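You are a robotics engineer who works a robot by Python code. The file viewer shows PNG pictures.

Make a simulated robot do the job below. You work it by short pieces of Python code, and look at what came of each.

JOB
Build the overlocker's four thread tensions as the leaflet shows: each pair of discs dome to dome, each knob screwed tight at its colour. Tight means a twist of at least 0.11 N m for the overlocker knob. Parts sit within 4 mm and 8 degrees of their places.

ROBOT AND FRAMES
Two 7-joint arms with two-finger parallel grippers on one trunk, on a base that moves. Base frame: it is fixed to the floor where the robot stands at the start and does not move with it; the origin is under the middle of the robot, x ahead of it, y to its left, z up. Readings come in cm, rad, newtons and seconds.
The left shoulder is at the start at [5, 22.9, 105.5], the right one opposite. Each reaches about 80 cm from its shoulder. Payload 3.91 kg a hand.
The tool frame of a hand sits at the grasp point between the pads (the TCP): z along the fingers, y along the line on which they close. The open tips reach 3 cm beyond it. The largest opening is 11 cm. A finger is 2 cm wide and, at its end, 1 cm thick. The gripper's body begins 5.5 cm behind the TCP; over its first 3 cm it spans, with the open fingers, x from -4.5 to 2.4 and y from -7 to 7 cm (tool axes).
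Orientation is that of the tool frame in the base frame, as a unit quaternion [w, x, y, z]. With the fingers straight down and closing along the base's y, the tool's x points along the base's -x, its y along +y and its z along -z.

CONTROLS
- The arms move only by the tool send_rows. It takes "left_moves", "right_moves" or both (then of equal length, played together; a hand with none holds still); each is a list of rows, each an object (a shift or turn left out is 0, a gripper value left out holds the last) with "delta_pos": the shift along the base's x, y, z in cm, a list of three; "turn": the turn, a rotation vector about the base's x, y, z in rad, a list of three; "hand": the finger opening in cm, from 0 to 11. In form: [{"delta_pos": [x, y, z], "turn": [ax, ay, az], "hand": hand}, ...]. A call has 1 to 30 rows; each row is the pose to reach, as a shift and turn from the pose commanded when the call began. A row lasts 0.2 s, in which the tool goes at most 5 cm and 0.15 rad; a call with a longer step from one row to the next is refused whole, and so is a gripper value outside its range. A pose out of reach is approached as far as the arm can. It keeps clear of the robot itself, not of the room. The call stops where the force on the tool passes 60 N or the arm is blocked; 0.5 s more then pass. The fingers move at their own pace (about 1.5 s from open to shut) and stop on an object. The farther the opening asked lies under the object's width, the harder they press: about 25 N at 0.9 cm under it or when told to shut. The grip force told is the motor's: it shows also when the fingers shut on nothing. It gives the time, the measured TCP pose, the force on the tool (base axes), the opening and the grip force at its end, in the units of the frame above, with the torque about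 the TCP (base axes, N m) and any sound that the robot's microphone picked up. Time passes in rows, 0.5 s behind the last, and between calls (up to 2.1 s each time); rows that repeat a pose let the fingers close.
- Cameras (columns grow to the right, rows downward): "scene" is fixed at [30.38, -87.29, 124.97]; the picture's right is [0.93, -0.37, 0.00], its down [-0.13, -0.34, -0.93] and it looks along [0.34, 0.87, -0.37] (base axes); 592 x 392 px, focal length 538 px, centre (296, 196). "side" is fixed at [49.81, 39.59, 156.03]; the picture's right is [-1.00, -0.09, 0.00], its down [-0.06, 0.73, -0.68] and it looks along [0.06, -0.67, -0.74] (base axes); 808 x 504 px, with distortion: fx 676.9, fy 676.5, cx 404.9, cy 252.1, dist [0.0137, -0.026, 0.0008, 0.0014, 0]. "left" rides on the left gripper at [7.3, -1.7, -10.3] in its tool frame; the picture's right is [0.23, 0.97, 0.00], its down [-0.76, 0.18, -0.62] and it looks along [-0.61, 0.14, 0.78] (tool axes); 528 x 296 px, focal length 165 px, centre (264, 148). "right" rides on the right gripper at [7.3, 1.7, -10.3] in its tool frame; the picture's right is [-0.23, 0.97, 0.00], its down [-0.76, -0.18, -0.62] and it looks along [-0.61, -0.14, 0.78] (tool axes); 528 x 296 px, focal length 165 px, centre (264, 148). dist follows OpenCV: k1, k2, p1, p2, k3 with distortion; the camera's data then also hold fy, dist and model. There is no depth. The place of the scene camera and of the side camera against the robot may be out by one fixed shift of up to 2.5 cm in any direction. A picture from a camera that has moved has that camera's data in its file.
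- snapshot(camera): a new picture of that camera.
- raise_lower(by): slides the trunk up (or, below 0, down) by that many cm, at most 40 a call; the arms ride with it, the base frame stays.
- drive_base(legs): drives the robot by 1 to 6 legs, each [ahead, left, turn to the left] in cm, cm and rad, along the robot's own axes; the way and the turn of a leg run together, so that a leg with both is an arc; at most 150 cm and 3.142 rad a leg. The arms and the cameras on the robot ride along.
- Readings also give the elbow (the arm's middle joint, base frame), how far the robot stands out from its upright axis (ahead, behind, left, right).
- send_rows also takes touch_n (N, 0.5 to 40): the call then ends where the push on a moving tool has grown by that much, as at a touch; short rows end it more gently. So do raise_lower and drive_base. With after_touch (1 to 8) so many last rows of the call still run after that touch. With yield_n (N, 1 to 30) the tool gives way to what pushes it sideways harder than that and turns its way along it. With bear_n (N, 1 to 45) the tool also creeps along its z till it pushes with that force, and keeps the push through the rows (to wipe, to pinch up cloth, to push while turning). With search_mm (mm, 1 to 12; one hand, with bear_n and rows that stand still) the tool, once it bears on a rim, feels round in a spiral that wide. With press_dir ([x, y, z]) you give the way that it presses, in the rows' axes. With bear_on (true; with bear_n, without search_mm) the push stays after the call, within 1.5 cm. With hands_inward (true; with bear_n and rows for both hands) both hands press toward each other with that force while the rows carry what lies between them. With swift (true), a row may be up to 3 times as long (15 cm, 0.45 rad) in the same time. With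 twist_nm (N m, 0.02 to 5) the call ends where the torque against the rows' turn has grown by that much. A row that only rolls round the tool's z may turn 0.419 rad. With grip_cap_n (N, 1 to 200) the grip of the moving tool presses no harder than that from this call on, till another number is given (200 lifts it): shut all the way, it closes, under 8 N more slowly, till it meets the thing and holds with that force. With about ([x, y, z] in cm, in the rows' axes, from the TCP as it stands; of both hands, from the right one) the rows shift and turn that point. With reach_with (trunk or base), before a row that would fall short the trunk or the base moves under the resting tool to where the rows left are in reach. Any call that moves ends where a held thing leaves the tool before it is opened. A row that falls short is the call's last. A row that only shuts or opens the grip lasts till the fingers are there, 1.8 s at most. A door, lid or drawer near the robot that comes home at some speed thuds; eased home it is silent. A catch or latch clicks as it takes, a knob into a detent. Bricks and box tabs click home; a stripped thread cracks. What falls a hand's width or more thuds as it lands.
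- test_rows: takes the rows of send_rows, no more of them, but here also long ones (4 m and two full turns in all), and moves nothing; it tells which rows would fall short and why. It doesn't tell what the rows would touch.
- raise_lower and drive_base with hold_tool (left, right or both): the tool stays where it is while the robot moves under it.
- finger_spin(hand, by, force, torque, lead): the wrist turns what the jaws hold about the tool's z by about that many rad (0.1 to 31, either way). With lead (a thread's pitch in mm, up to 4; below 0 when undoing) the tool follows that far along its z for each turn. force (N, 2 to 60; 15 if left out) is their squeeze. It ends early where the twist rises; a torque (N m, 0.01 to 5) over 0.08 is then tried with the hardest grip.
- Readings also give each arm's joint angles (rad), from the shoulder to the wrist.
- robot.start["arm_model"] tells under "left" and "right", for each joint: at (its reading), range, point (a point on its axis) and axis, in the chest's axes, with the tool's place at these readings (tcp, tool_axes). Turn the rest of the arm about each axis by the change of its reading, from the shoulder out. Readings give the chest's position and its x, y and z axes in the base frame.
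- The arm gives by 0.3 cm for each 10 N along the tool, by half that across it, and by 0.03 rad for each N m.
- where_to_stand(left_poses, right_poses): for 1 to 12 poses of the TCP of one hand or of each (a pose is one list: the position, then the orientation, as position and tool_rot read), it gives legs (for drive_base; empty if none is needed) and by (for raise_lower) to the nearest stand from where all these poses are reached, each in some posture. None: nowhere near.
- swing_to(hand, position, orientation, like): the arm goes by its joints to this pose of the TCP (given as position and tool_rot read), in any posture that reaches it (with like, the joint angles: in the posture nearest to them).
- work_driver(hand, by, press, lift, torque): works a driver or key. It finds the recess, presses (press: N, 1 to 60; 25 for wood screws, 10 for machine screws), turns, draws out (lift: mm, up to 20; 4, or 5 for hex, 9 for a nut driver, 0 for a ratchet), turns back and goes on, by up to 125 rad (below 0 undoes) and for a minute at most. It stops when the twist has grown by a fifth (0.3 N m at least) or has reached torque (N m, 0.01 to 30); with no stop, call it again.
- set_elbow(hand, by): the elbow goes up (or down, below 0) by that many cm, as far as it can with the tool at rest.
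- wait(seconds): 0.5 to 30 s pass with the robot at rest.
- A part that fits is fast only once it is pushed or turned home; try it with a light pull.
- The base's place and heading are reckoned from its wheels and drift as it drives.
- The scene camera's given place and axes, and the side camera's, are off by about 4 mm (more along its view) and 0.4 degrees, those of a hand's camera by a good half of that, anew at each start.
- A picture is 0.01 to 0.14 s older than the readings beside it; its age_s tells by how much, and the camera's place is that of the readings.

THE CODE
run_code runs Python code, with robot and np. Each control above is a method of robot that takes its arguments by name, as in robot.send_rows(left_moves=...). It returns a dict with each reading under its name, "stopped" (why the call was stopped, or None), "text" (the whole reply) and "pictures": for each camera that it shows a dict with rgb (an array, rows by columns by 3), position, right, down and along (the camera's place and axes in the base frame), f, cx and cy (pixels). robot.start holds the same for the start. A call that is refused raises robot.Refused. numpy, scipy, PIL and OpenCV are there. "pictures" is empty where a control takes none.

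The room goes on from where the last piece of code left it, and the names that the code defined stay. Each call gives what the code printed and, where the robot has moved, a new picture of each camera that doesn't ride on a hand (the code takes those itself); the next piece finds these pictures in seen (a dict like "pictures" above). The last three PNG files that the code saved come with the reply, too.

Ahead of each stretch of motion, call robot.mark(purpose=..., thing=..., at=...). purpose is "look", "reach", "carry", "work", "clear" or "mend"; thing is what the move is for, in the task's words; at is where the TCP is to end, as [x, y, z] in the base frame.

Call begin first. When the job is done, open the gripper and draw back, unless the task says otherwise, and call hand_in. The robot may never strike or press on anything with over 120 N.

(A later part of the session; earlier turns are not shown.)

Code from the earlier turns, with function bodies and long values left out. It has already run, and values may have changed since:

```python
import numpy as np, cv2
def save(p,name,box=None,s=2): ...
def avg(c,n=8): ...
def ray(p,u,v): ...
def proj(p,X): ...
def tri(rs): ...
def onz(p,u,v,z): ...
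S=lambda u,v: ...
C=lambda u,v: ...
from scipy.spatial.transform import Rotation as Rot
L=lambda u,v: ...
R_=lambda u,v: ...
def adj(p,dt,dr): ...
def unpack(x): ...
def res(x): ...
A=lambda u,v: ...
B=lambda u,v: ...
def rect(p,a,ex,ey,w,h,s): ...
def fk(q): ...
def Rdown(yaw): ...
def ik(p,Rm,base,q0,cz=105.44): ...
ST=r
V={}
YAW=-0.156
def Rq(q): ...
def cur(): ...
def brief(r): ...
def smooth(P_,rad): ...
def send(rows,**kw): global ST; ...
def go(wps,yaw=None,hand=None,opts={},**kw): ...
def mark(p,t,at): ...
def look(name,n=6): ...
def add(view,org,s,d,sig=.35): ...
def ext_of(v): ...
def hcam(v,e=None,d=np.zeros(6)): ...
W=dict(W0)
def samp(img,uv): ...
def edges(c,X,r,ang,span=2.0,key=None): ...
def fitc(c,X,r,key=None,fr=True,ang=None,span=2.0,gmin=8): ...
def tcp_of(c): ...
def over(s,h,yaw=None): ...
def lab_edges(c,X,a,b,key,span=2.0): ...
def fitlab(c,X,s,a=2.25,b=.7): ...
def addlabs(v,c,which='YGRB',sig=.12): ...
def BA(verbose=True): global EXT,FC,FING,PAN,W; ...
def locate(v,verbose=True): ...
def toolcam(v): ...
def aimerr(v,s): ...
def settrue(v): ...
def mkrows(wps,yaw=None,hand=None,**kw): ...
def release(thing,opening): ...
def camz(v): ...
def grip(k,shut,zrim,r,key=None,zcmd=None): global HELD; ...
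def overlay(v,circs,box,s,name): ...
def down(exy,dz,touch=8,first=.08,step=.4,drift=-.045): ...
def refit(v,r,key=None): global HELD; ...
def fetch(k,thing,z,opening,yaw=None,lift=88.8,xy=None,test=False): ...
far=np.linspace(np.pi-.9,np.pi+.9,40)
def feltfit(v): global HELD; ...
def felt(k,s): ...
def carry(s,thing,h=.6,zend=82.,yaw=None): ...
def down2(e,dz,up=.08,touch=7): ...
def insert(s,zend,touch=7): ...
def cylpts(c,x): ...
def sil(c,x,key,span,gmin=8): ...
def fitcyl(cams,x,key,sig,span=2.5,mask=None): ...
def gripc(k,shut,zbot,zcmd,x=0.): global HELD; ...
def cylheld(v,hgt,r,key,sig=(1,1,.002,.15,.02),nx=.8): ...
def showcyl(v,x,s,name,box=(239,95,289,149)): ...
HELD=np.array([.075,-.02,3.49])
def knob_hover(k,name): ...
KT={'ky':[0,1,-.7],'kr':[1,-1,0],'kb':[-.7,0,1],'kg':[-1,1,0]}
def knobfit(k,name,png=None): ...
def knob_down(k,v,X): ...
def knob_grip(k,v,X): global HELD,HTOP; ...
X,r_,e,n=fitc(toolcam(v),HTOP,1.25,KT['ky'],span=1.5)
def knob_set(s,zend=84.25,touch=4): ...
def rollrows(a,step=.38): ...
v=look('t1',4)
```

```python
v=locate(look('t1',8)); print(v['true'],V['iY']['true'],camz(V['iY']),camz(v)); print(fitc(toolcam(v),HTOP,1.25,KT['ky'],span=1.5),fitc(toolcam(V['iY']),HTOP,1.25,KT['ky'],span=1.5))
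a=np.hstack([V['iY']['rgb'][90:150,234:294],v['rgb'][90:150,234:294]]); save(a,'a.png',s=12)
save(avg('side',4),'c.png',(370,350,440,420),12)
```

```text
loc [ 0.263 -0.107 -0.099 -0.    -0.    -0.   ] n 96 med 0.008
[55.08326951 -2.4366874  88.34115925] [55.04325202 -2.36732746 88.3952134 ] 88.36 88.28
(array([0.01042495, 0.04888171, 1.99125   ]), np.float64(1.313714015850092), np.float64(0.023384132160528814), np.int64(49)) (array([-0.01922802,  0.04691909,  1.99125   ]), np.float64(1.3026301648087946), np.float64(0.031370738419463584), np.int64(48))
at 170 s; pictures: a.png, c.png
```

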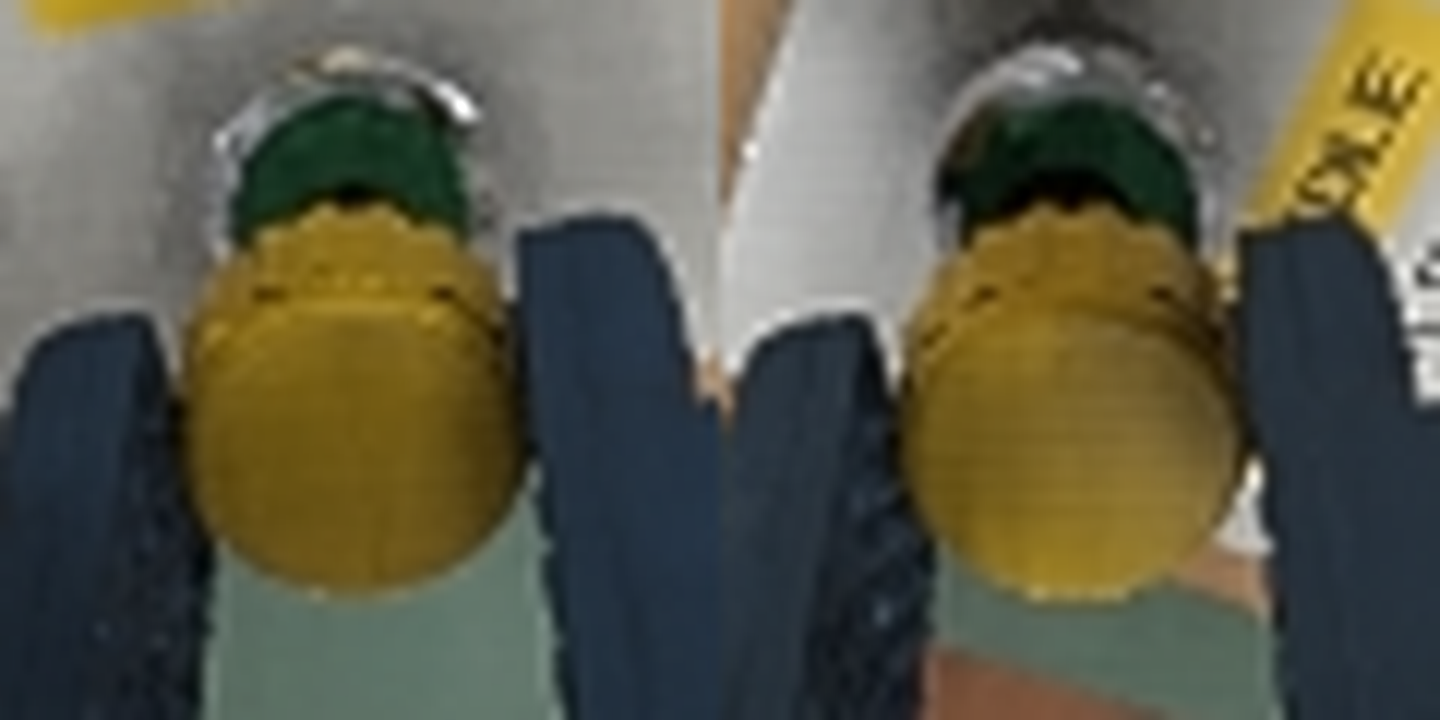

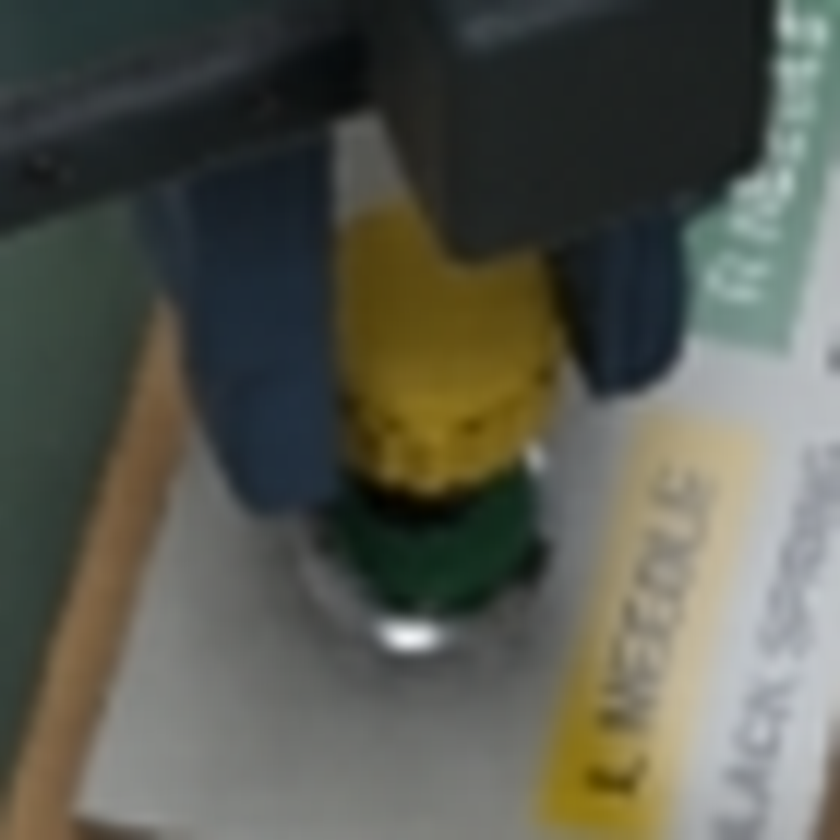

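```python
mark('work','yellow knob',[55.05,-2.4,87.95])
ST=robot.finger_spin(hand='right',by=31,force=15,torque=.17,lead=1.0); brief(ST); print({k:v for k,v in ST.items() if not k.startswith(('left','right','chest','text','pictures'))})
v=look('t2',6); print(camz(v)); save(v,'a.png',s=2.5)
```

```text
t 234.3 stop None p [54.99, -2.3, 87.95] rot [ 0.007 -0.017  2.01 ] F [-0.8, 0.1, -0.2] T [-0.03, -0.02, -0.01] w 4.12 g 0.0 q [ 1.07  0.73 -1.    2.18 -1.77  1.94  2.69]
   ['fingers rolled: 18.85', 'strokes: 7']
{'stopped': None, 't': 234.3, 'trunk travel left (down, up)': [-28.9, 21.4], 'robot x, y, heading': [16.06, 3.99, 0.245], 'stands out': [55.6, 29.5, 46.5, 49.3], 'fingers rolled': 18.85, 'strokes': 7}
87.76
at 234 s; pictures: scene, side, a.png
```

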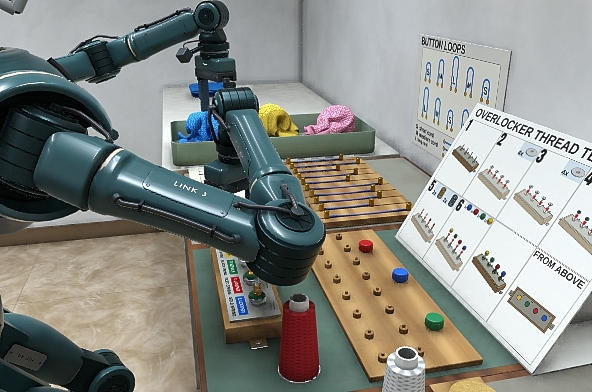

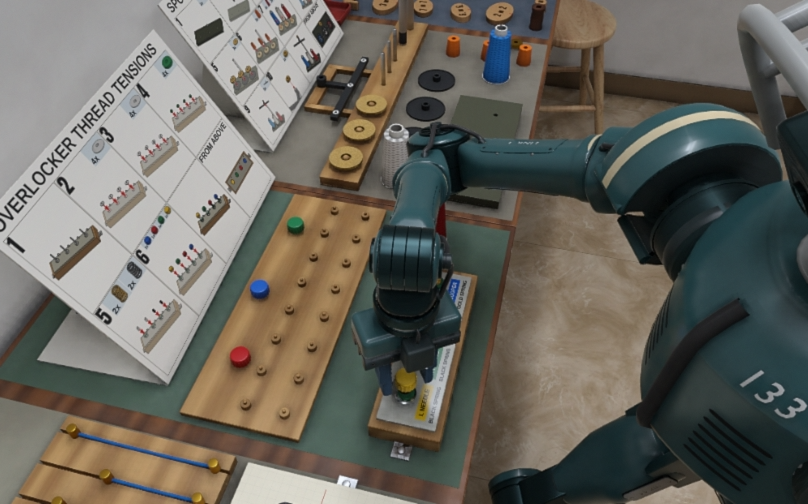

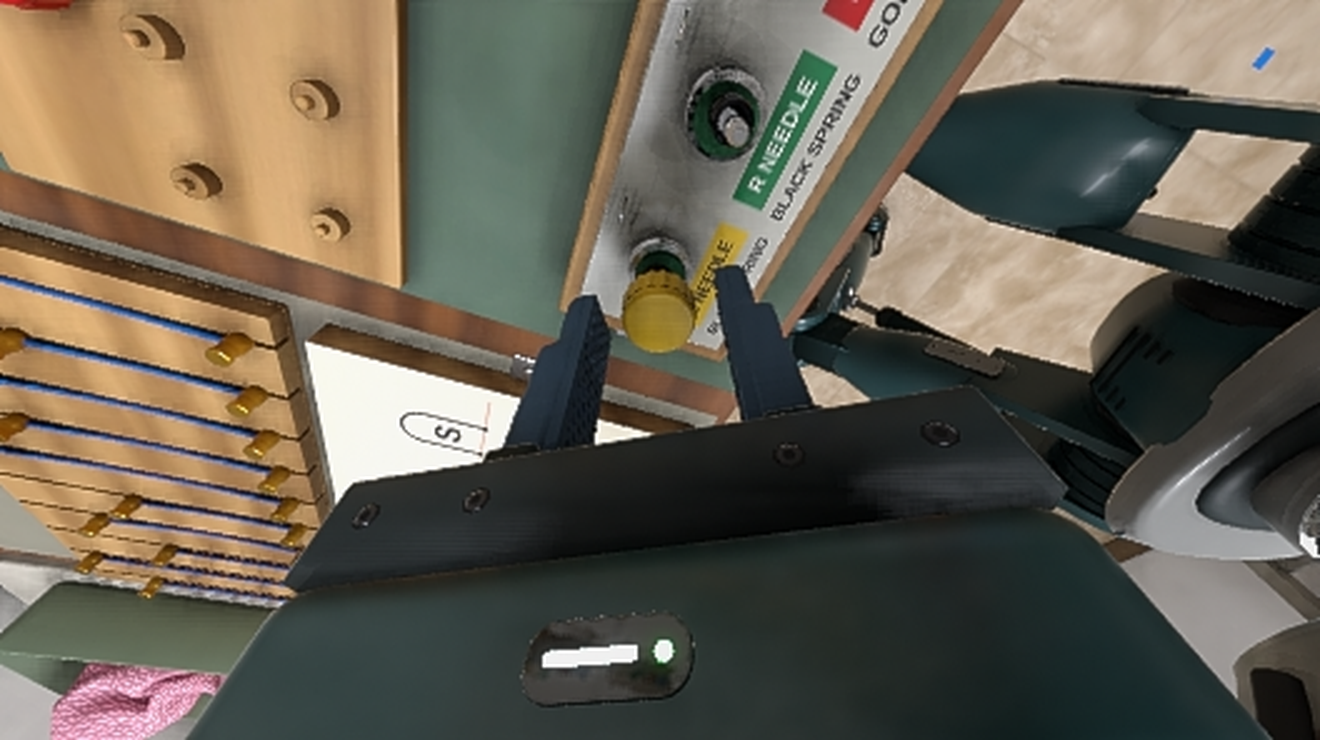

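```python
print(ST['text'])
v=locate(look('t2',8)); print(v['true'])
sdc2=dict(FC['side'],rgb=avg('side',4)['rgb'])
for z in(85.9,86.1,86.3):
    a=fitc(v['cam'],[*W['sY'][:2],z],1.25,KT['ky'],span=2); print(z,(a[0]-W['sY'])[:2].round(2),np.round(a[1:],3))
a=np.hstack([V['t1']['rgb'][90:150,234:294],v['rgb'][90:150,234:294]]); save(a,'a.png',s=12)
save(avg('scene',4),'b.png',(200,190,360,340),7)
```

```text
t: 234.3
left_position: [60.82, 34.69, 100.21]
left_tool_rot: [0.0, -0.124, 0.992, 0.0]
left_contact_force: [0.0, 0.1, -0.3]
left_mean force: [0.05, -0.18, -0.09]
left_wrist_torque: [-0.01, -0.01, 0.01]
left_gripper_width: 11.03
left_finger_force: 0.1
left_joint angles: [1.616, 0.62, -1.244, 1.487, 1.58, -1.925, 0.876]
left_elbow: [36.81, 49.79, 108.91]
right_position: [54.99, -2.3, 87.95]
right_tool_rot: [-0.007, 0.844, -0.536, -0.003]
right_contact_force: [-0.8, 0.1, -0.2]
right_mean force: [0.31, 0.37, 0.24]
right_wrist_torque: [-0.03, -0.02, -0.01]
right_gripper_width: 4.12
right_finger_force: 0.0
right_joint angles: [1.066, 0.728, -1.0, 2.183, -1.768, 1.937, 2.688]
right_elbow: [52.61, -30.59, 96.07]
trunk travel left (down, up): [-28.9, 21.4]
robot x, y, heading: [16.06, 3.99, 0.245]
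stands out: [55.6, 29.5, 46.5, 49.3]
chest position: [16.27, 3.78, 106.95]
chest axes: [[0.9692, 0.2465, 0.0], [-0.2465, 0.9692, 0.0], [0.0, 0.0, 1.0]]
fingers rolled: 18.85
strokes: 7
  loc [ 0.101 -0.187 -0.034 -0.    -0.     0.   ] n 101 med 0.006
[55.09107214 -2.48678661 87.91564406]
85.9 [-0.01  0.15] [1.208e+00 2.600e-02 6.800e+01]
86.1 [0.02 0.02] [1.186e+00 2.400e-02 6.800e+01]
86.3 [ 0.05 -0.11] [1.167e+00 2.600e-02 6.800e+01]
at 234 s; pictures: a.png, b.png
```

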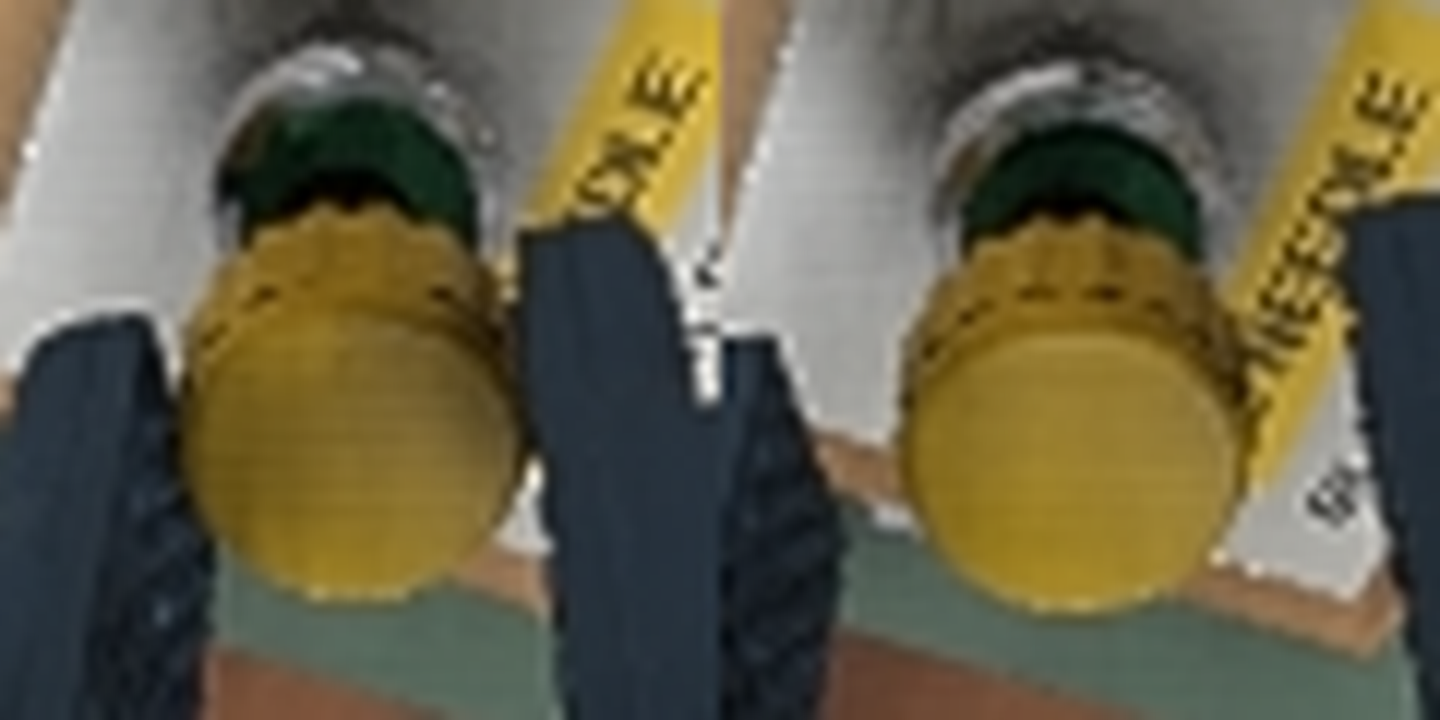

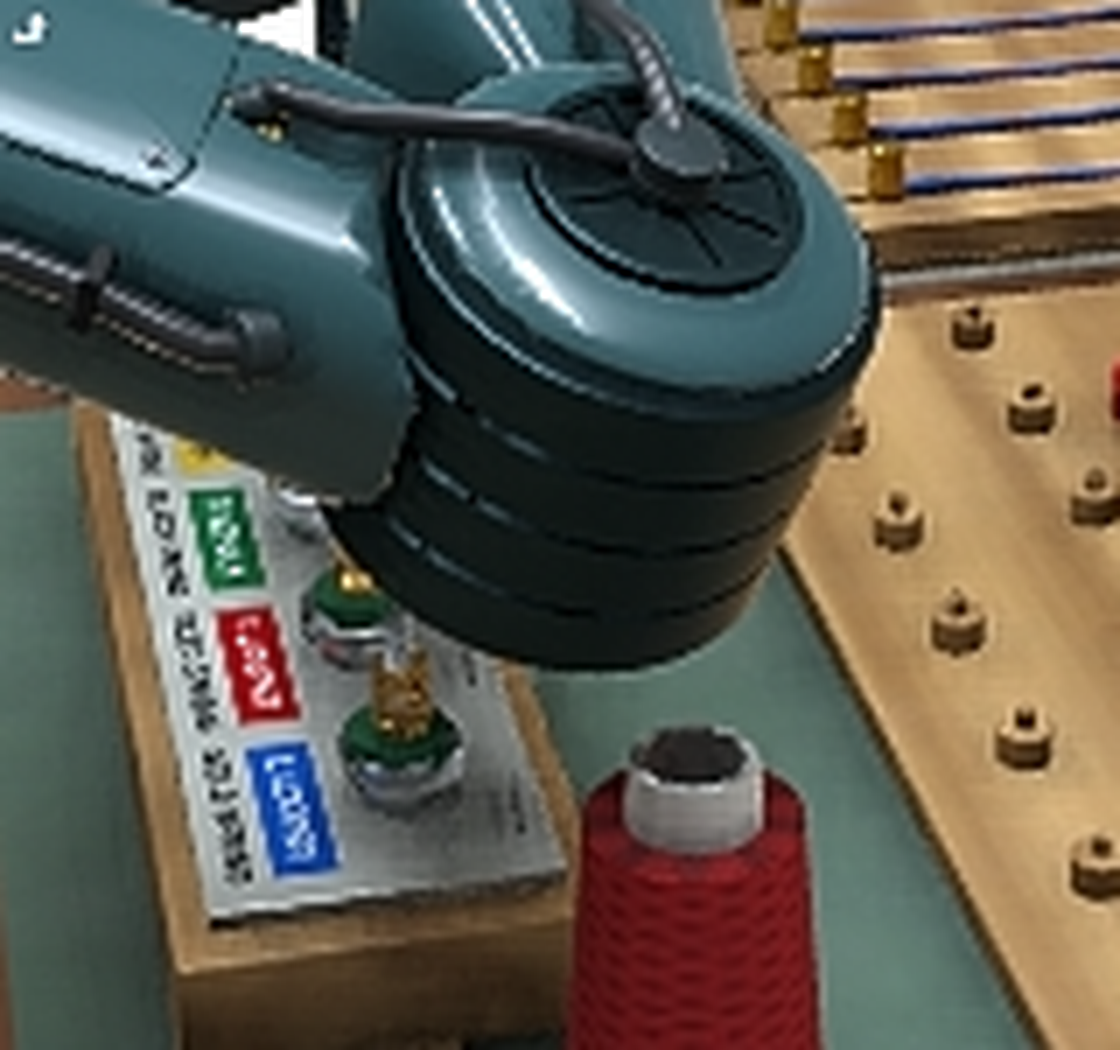

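```python
mark('work','yellow knob',ST['right_position'])
ST=robot.set_elbow(hand='right',by=15); brief(ST); print(ST['right_elbow'])
r=send(rollrows(-4.1,.41)); print(ST['right_elbow'])
v=locate(look('t3',6)); print(v['true'])
for z in(86.0,86.15,86.3):
    a=fitc(v['cam'],[*W['sY'][:2],z],1.25,KT['ky'],span=2); print(z,(a[0]-W['sY'])[:2].round(2),np.round(a[1:],3))
save(v,'a.png',(170,60,315,150),9)
```

```text
t 236.1 stop None p [55.0, -2.29, 87.92] rot [ 0.007 -0.017  2.01 ] F [1.1, -0.6, 0.7] T [0.01, 0.02, 0.0] w 4.12 g 0.1 q [ 1.75  0.82 -1.79  2.18 -1.52  1.41  2.72]
[53.55, -32.29, 111.2]
t 238.8 stop None p [54.85, -2.38, 87.95] rot [-0.006 -0.008 -0.166] F [0.3, 0.1, 0.3] T [0.01, 0.0, 0.01] w 4.12 g 0.0 q [ 1.69  0.81 -1.72  2.18 -1.55  1.48 -1.36]
   ["right joints allow a turn about the tool's z of: [4.363, -1.571]"]
[53.89, -32.13, 109.76]
  loc [ 0.027  0.    -0.021 -0.    -0.     0.   ] n 208 med 0.006
[54.87665192 -2.3799728  87.92947523]
86.0 [0.01 0.11] [1.283e+00 3.000e-02 5.500e+01]
86.15 [-0.15  0.06] [1.187e+00 3.600e-02 5.500e+01]
86.3 [-0.07  0.04] [1.162e+00 3.800e-02 5.300e+01]
at 239 s; pictures: scene, side, a.png
```

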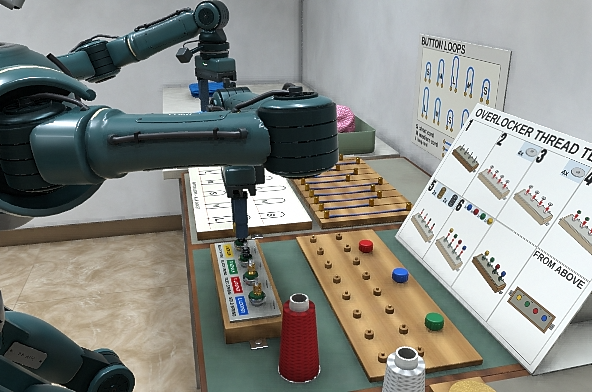

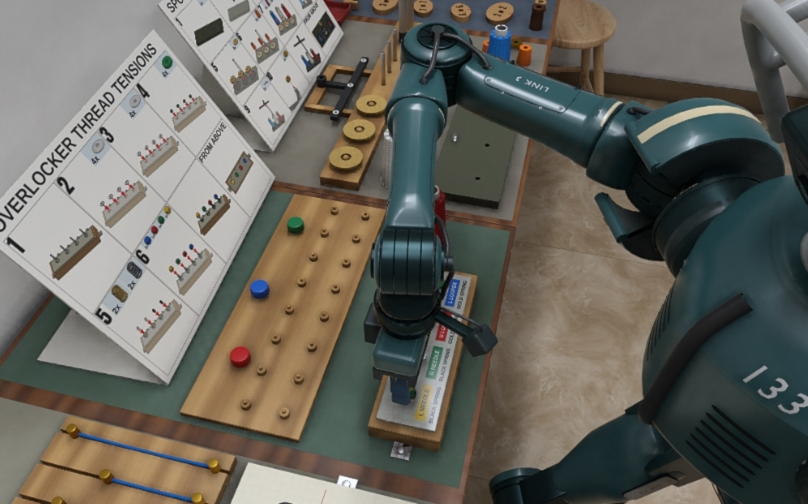

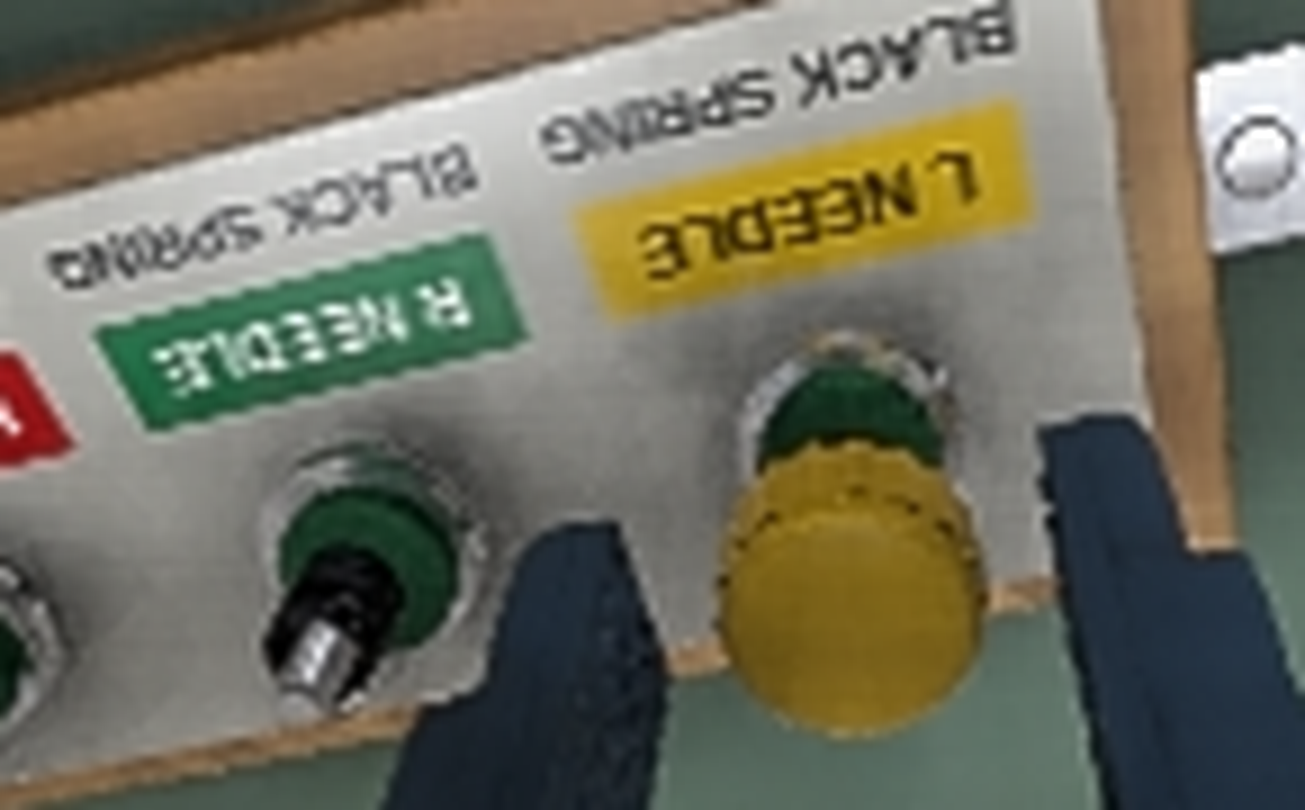

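```python
def centre_rows(s,v,z,hand):
    d=np.r_[W['s'+s][:2],z]-v['true']; rv=Rot.from_matrix(Rdown(YAW)@v['Rt'].T).as_rotvec(); rv[2]=0
    return [{'delta_pos':[float(a) for a in d],'turn':[float(a) for a in rv],'hand':hand}]
mark('work','yellow knob',[55.05,-2.4,87.85])
send(centre_rows('Y',v,88.0,3.4))
ST=robot.finger_spin(hand='right',by=20,force=15,torque=.17,lead=.8); brief(ST); print(ST['right_elbow'])
v=look('t4',6); print(camz(v)); save(v,'a.png',s=2.5)
```

```text
t 239.4 stop None p [55.09, -2.33, 87.95] rot [-0.006  0.002 -0.168] F [-0.1, 0.6, 0.8] T [-0.02, 0.06, 0.02] w 3.4 g 0.1 q [ 1.68  0.81 -1.72  2.17 -1.54  1.48 -1.38]
   ["right joints allow a turn about the tool's z of: [4.363, -1.571]"]
t 256.6 stop the twist at the wrist rose to the torque asked for p [54.92, -2.36, 87.92] rot [-0.006 -0.006 -2.861] F [0.4, 0.5, 0.2] T [0.0, -0.06, 0.02] w 4.08 g 0.0 q [ 1.58  0.82 -1.6   2.17 -1.58  1.55  1.32]
   ['fingers rolled: 3.246', 'strokes: 3', 'stopped: the twist at the wrist rose to the torque asked for']
[53.99, -32.51, 107.72]
87.88000000000001
at 257 s; pictures: scene, side, a.png
```

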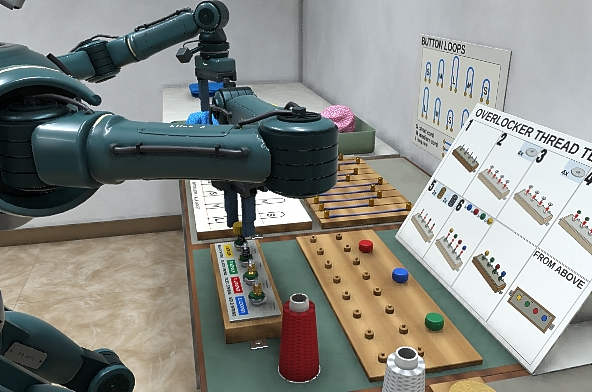

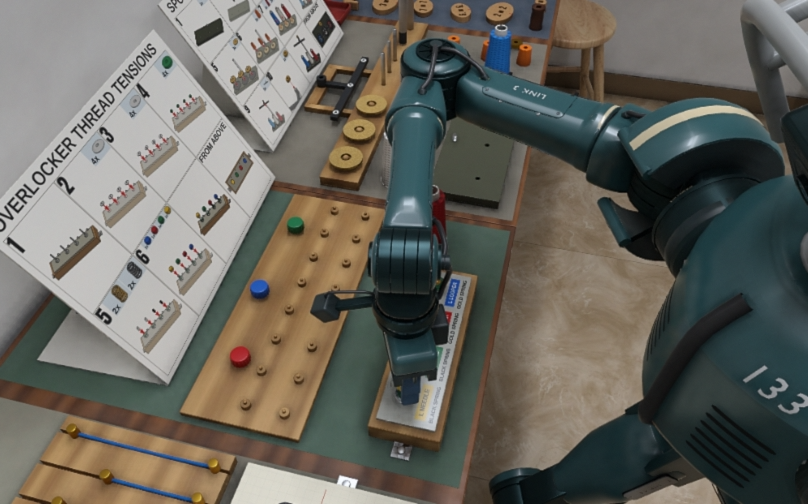

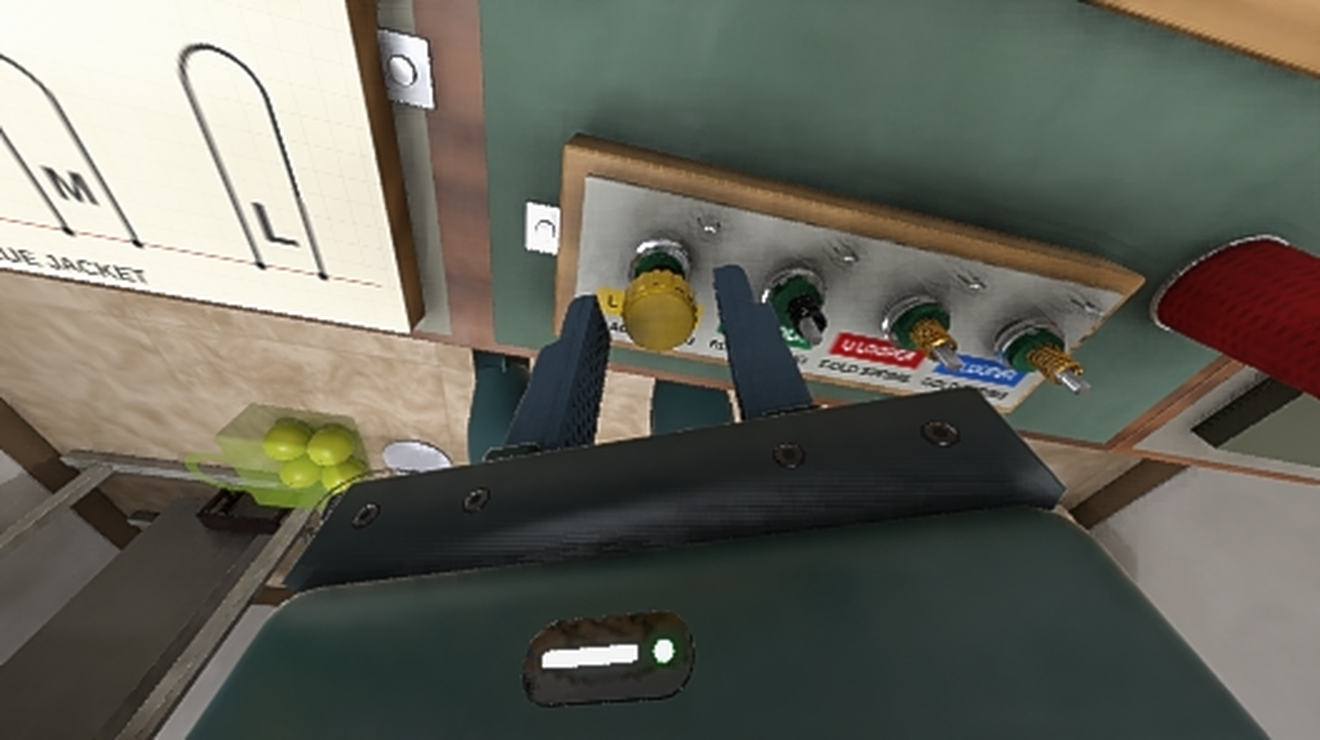

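```python
def knob_hover(k,name):
    p,R0=cur(); tg=np.r_[W[k][:2],84.6]; mark('reach',name,[*tg[:2],82.45])
    Q=smooth([p,[p[0],p[1],92.0],[tg[0],tg[1],89.5],tg],3.5); s=np.r_[0,np.cumsum(np.linalg.norm(np.diff(Q,axis=0),axis=1))]
    yaw0=Rot.from_matrix(R0@np.diag([-1.,1,-1])).as_rotvec()[2]; dy=(YAW-yaw0)%(2*np.pi)
    if dy>4.6: dy-=2*np.pi
    n=int(min(30,max(16,np.ceil(abs(dy)/.14)+2))); v=np.minimum(1,np.minimum((np.arange(n)+.7)/4,(n-np.arange(n)-.4)/4)); f=np.cumsum(v)/v.sum()
    w=np.minimum(1,np.minimum((np.arange(n)+1)/2,(n-np.arange(n))/2)); g=np.cumsum(w)/w.sum()
    tilt=Rot.from_matrix(Rdown(YAW)@(Rot.from_rotvec([0,0,dy]).as_matrix()@R0).T).as_rotvec(); rows=[]
    for fi,gi in zip(f,g):
        q=np.array([np.interp(fi*s[-1],s,Q[:,j]) for j in range(3)]); rv=(Rot.from_rotvec(tilt*gi)*Rot.from_rotvec([0,0,dy*gi])).as_rotvec()
        rows.append({'delta_pos':[float(a) for a in q-p],'turn':[float(a) for a in rv],'hand':3.8})
    print(n,dy,robot.test_rows(right_moves=rows)['text']); send(rows); print(ST['right_elbow'])
knob_hover('kg','green knob'); v,X=knobfit('kg','kgh','b.png')
save(avg('scene',4),'a.png',(215,215,285,320),11); save(avg('side',4),'c.png',(380,260,470,420),7)
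```

```text
22 2.704616853682759 every row is in reach
t 261.5 stop None p [75.26, -32.31, 84.63] rot [ 0.     0.002 -0.16 ] F [0.4, -0.1, 0.5] T [0.0, 0.01, -0.01] w 3.77 g 0.0 q [ 1.43  1.19 -1.49  1.31 -1.61  1.5  -2.62]
   ["right joints allow a turn about the tool's z of: [5.585, -0.349]"]
[46.37, -41.26, 105.7]
  knob [ 75.1  -32.36  80.5 ] 1.26 0.011 69 tool [ 0.141 -0.071  4.115] z 84.62
at 261 s; pictures: scene, side, b.png, a.png, c.png
```

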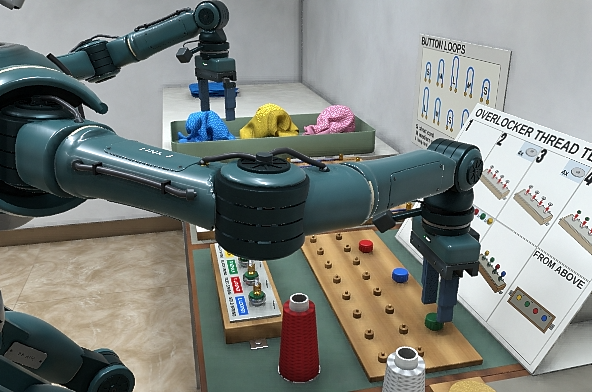

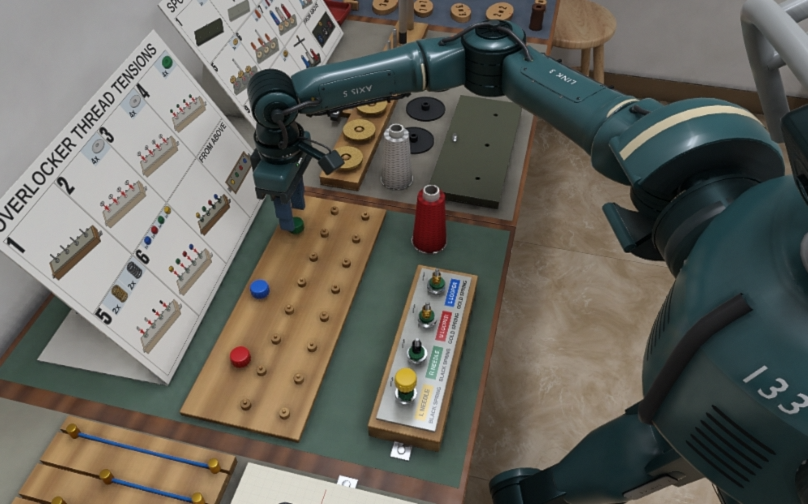

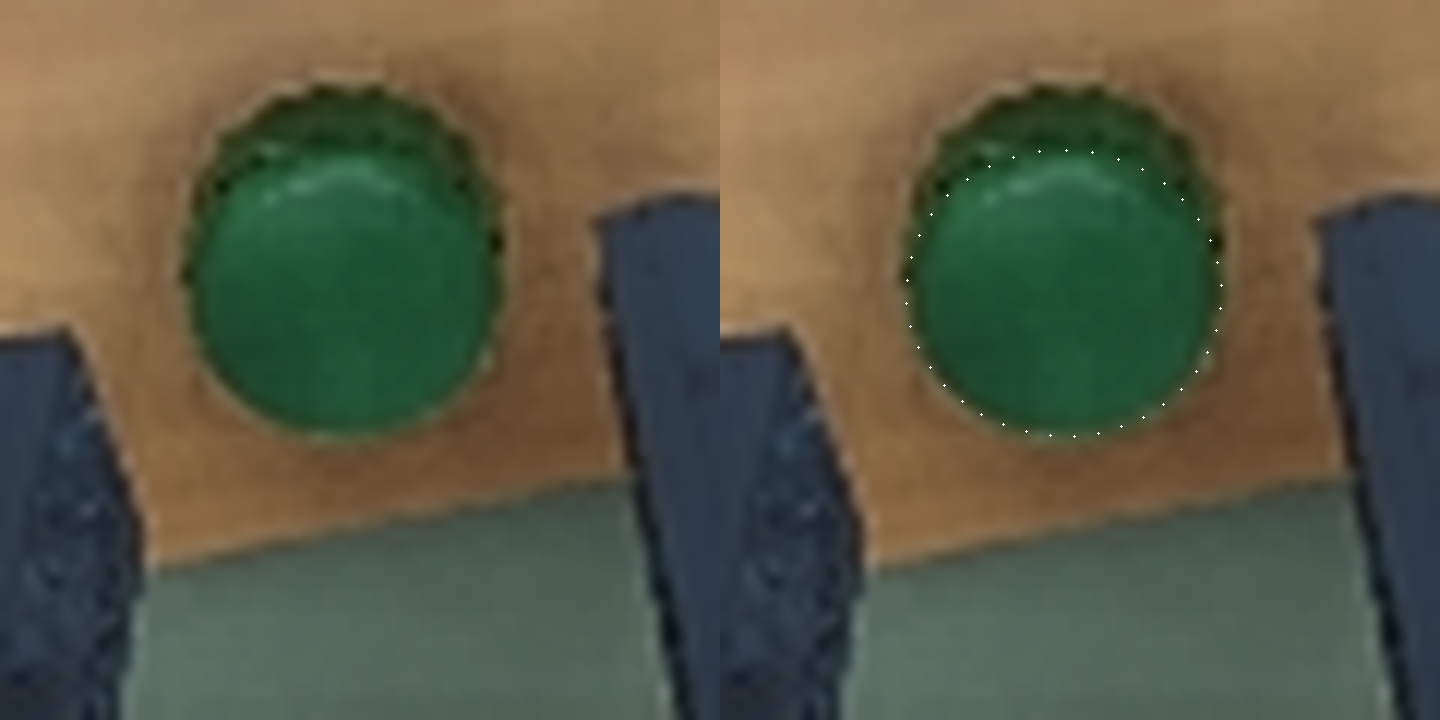

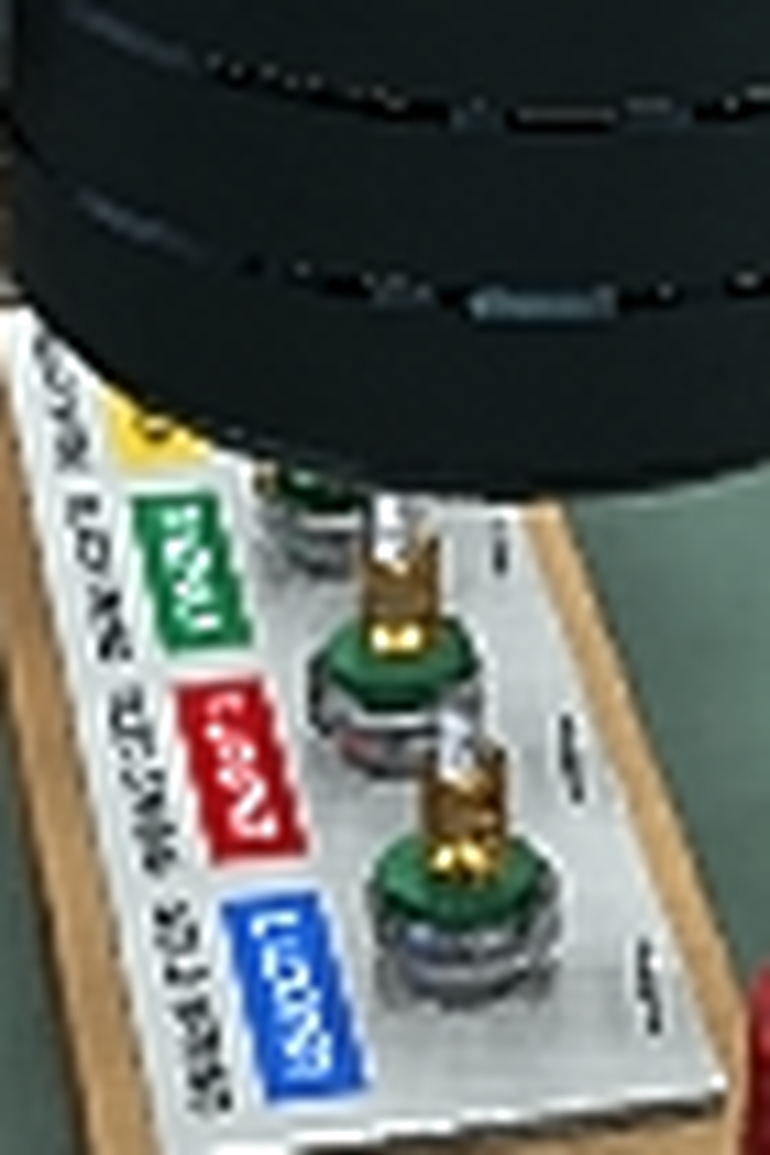

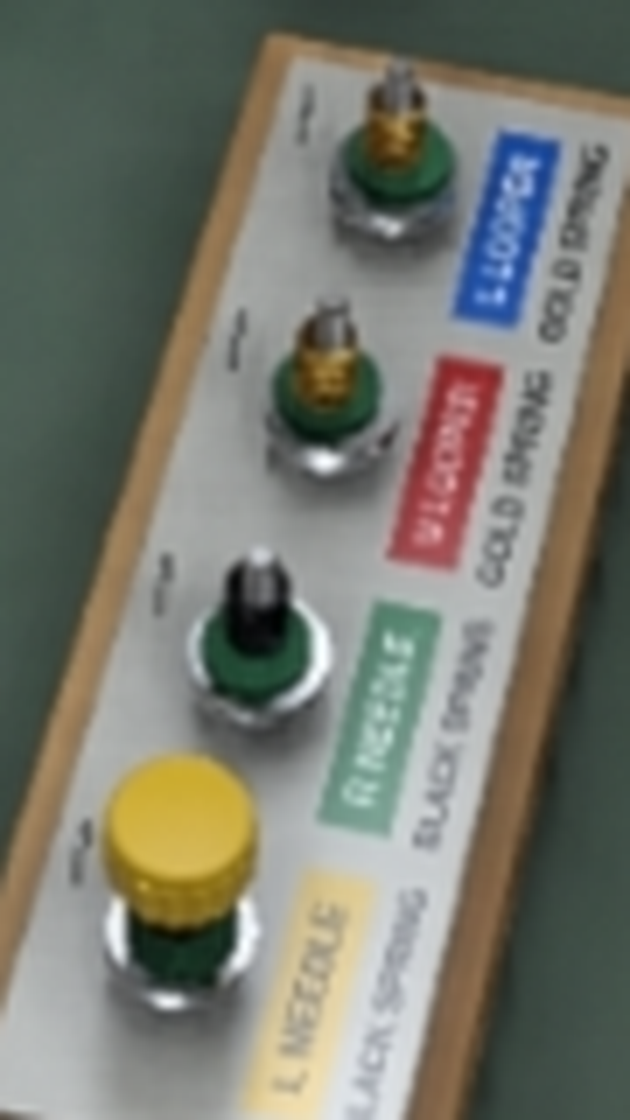

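```python
knob_down('kg',v,X); v,X=knobfit('kg','kgo','a.png')
knob_grip('kg',v,X)
v=carry('G','green knob',h=.45,zend=84.75); print(aimerr(v,'G'),ST['right_elbow'])
overlay(v,[(toolcam(v),HTOP,1.26,(255,255,255)),(v['cam'],W['sG'],.25,(255,0,0))],(234,90,294,150),12,'b.png')
```

```text
t 262.6 stop None p [74.93, -32.24, 82.51] rot [ 0.     0.002 -0.162] F [-0.4, 0.4, 0.8] T [0.02, -0.04, -0.01] w 3.77 g 0.1 q [ 1.38  1.19 -1.5   1.31 -1.61  1.45 -2.61]
   ["right joints allow a turn about the tool's z of: [5.585, -0.349]"]
  knob [ 75.1  -32.29  80.5 ] 1.24 0.01 62 tool [-0.184 -0.019  1.995] z 82.5
t 263.3 stop None p [75.04, -32.26, 82.53] rot [ 0.     0.004 -0.162] F [-0.4, 0.5, -0.4] T [0.04, 0.01, 0.0] w 2.57 g 22.0 q [ 1.38  1.18 -1.5   1.3  -1.61  1.46 -2.62]
   ["right joints allow a turn about the tool's z of: [5.585, -0.349]"]
  top in tool [ 0.02  -0.016  1.989] 1.29 0.022 46
t 266.3 stop None p [54.23, -8.42, 89.49] rot [ 0.     0.002 -0.162] F [0.3, 0.1, -0.1] T [0.02, -0.03, 0.01] w 2.57 g 21.6 q [ 1.44  1.04 -1.39  2.29 -1.57  1.67 -1.49]
   ["right joints allow a turn about the tool's z of: [4.363, -1.396]"]
  loc [-0.035 -0.012 -0.082 -0.001  0.     0.001] n 208 med 0.006
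[-0.03017676  0.14007224 -0.41955605] [49.64, -37.87, 105.53]
at 266 s; pictures: scene, side, a.png, b.png
```

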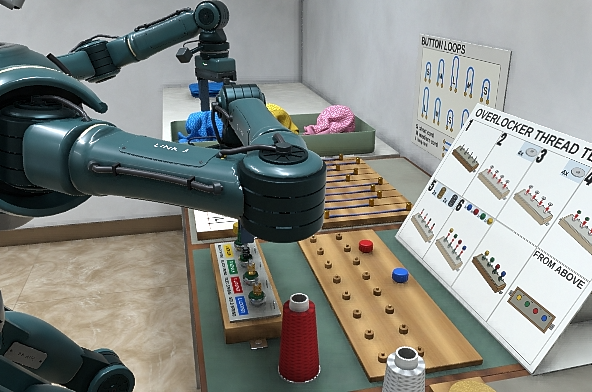

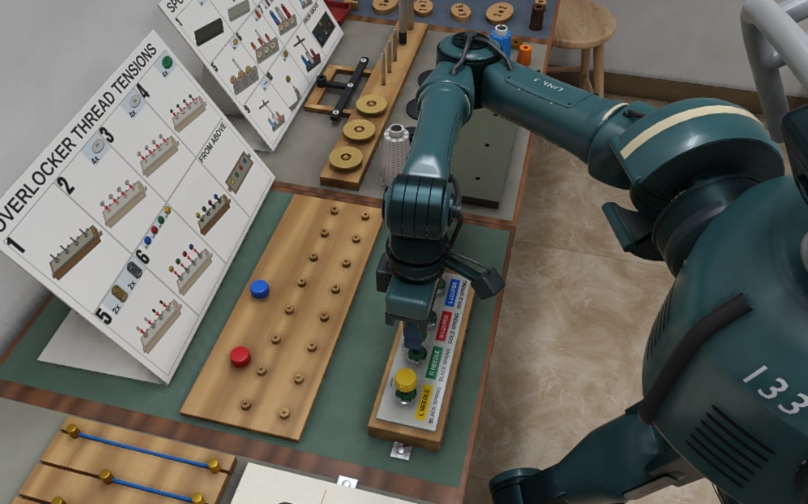

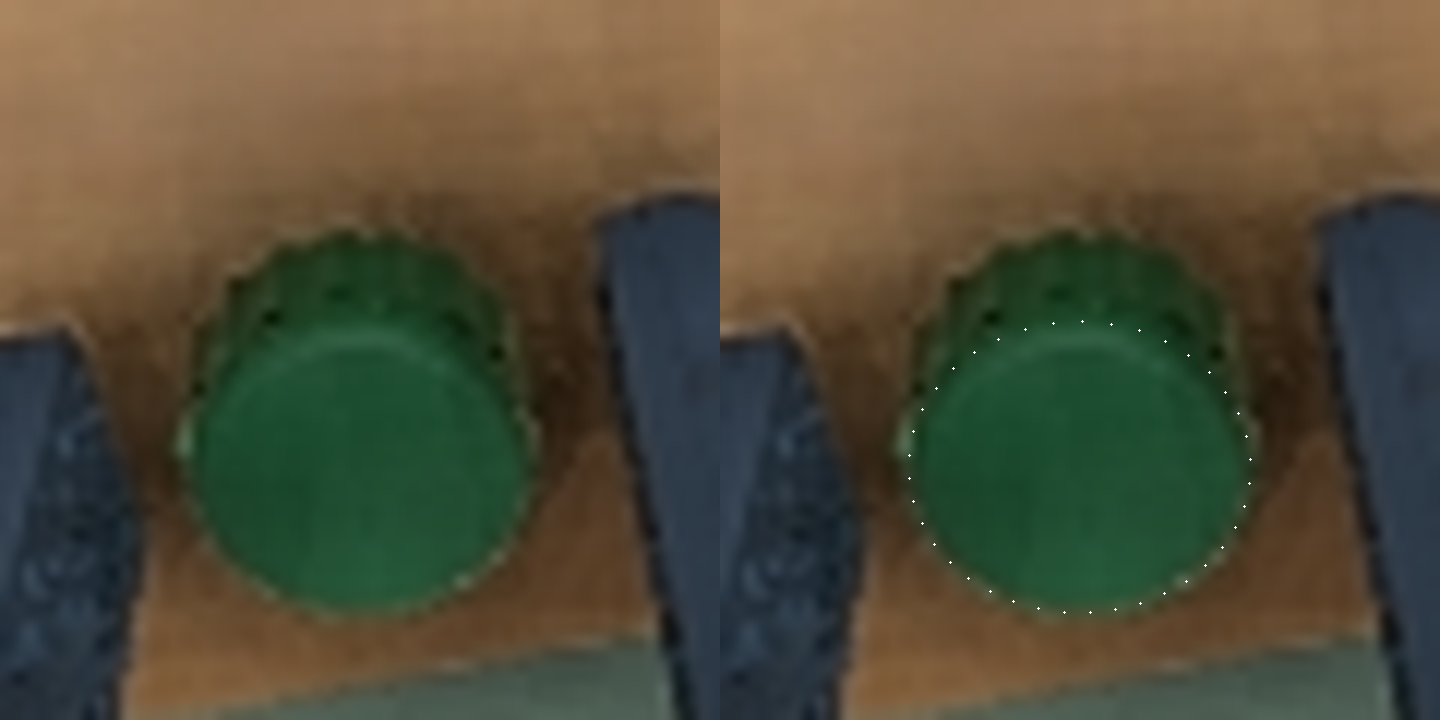

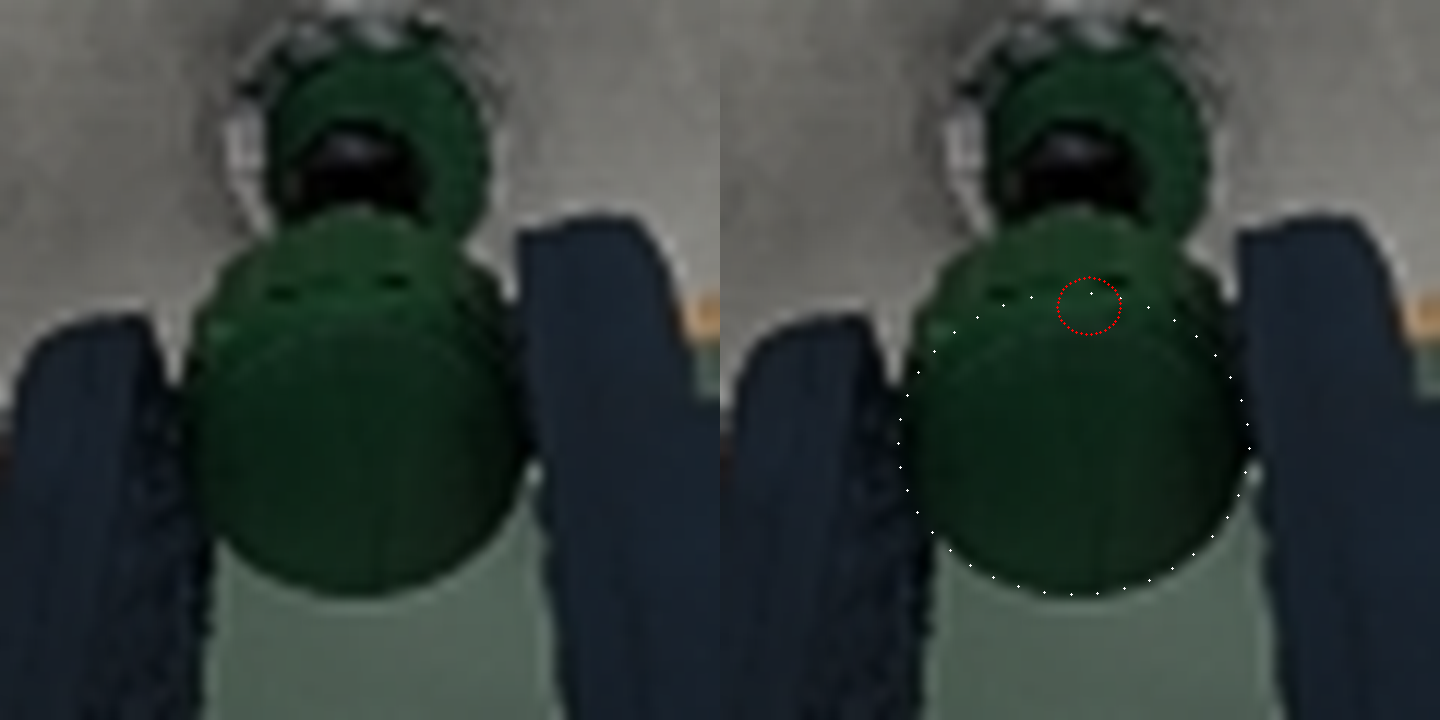

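```python
def farfit(v):
    return fitc(toolcam(v),[0,0,HTOP[2]],1.26,None,fr=False,ang=far,span=2.5)
ref=fitc(toolcam(V['hY']),[0,0,1.991],1.26,None,fr=False,ang=far,span=2.5)[0]; f=farfit(V['hG']); print(ref,f)
HELD[0]=-.017+f[0][0]-ref[0]; print(HELD)
v=knob_set('G',zend=84.5); save(v,'b.png',(215,60,360,150),8)
```

```text
[ 0.02071415 -0.01513903  1.991     ] (array([-0.01579781, -0.02082865,  1.98875   ]), 1.26, np.float64(0.011194458152568587), np.int64(40))
[-0.05351197 -0.015       3.63875   ]
  loc [ 0.     0.001 -0.002 -0.001 -0.     0.001] n 208 med 0.006
  aim [-0.103  0.152 -0.417]
t 268.5 stop stopped in row 8 (right hand): the force on the tool changed by as much as was asked; the commanded pose now lies on the row's line, as far along as the tool got p [53.99, -8.17, 88.45] rot [ 0.     0.004 -0.162] F [-0.4, -0.5, 0.8] T [-0.01, 0.03, -0.01] w 2.57 g 22.2 q [ 1.42  1.04 -1.4   2.29 -1.6   1.65 -1.49]
   ["right joints allow a turn about the tool's z of: [4.363, -1.396]", "stopped in row 8 (right hand): the force on the tool changed by as much as was asked; the commanded pose now lies on the row's line, as far along as the tool got"]
  loc [ 0.129 -0.124 -0.063 -0.001 -0.     0.001] n 208 med 0.005
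  knob bottom at [ 0.02  -0.013] z 84.75 tcp [54.12 -8.29 88.39]
at 269 s; pictures: scene, side, b.png
```

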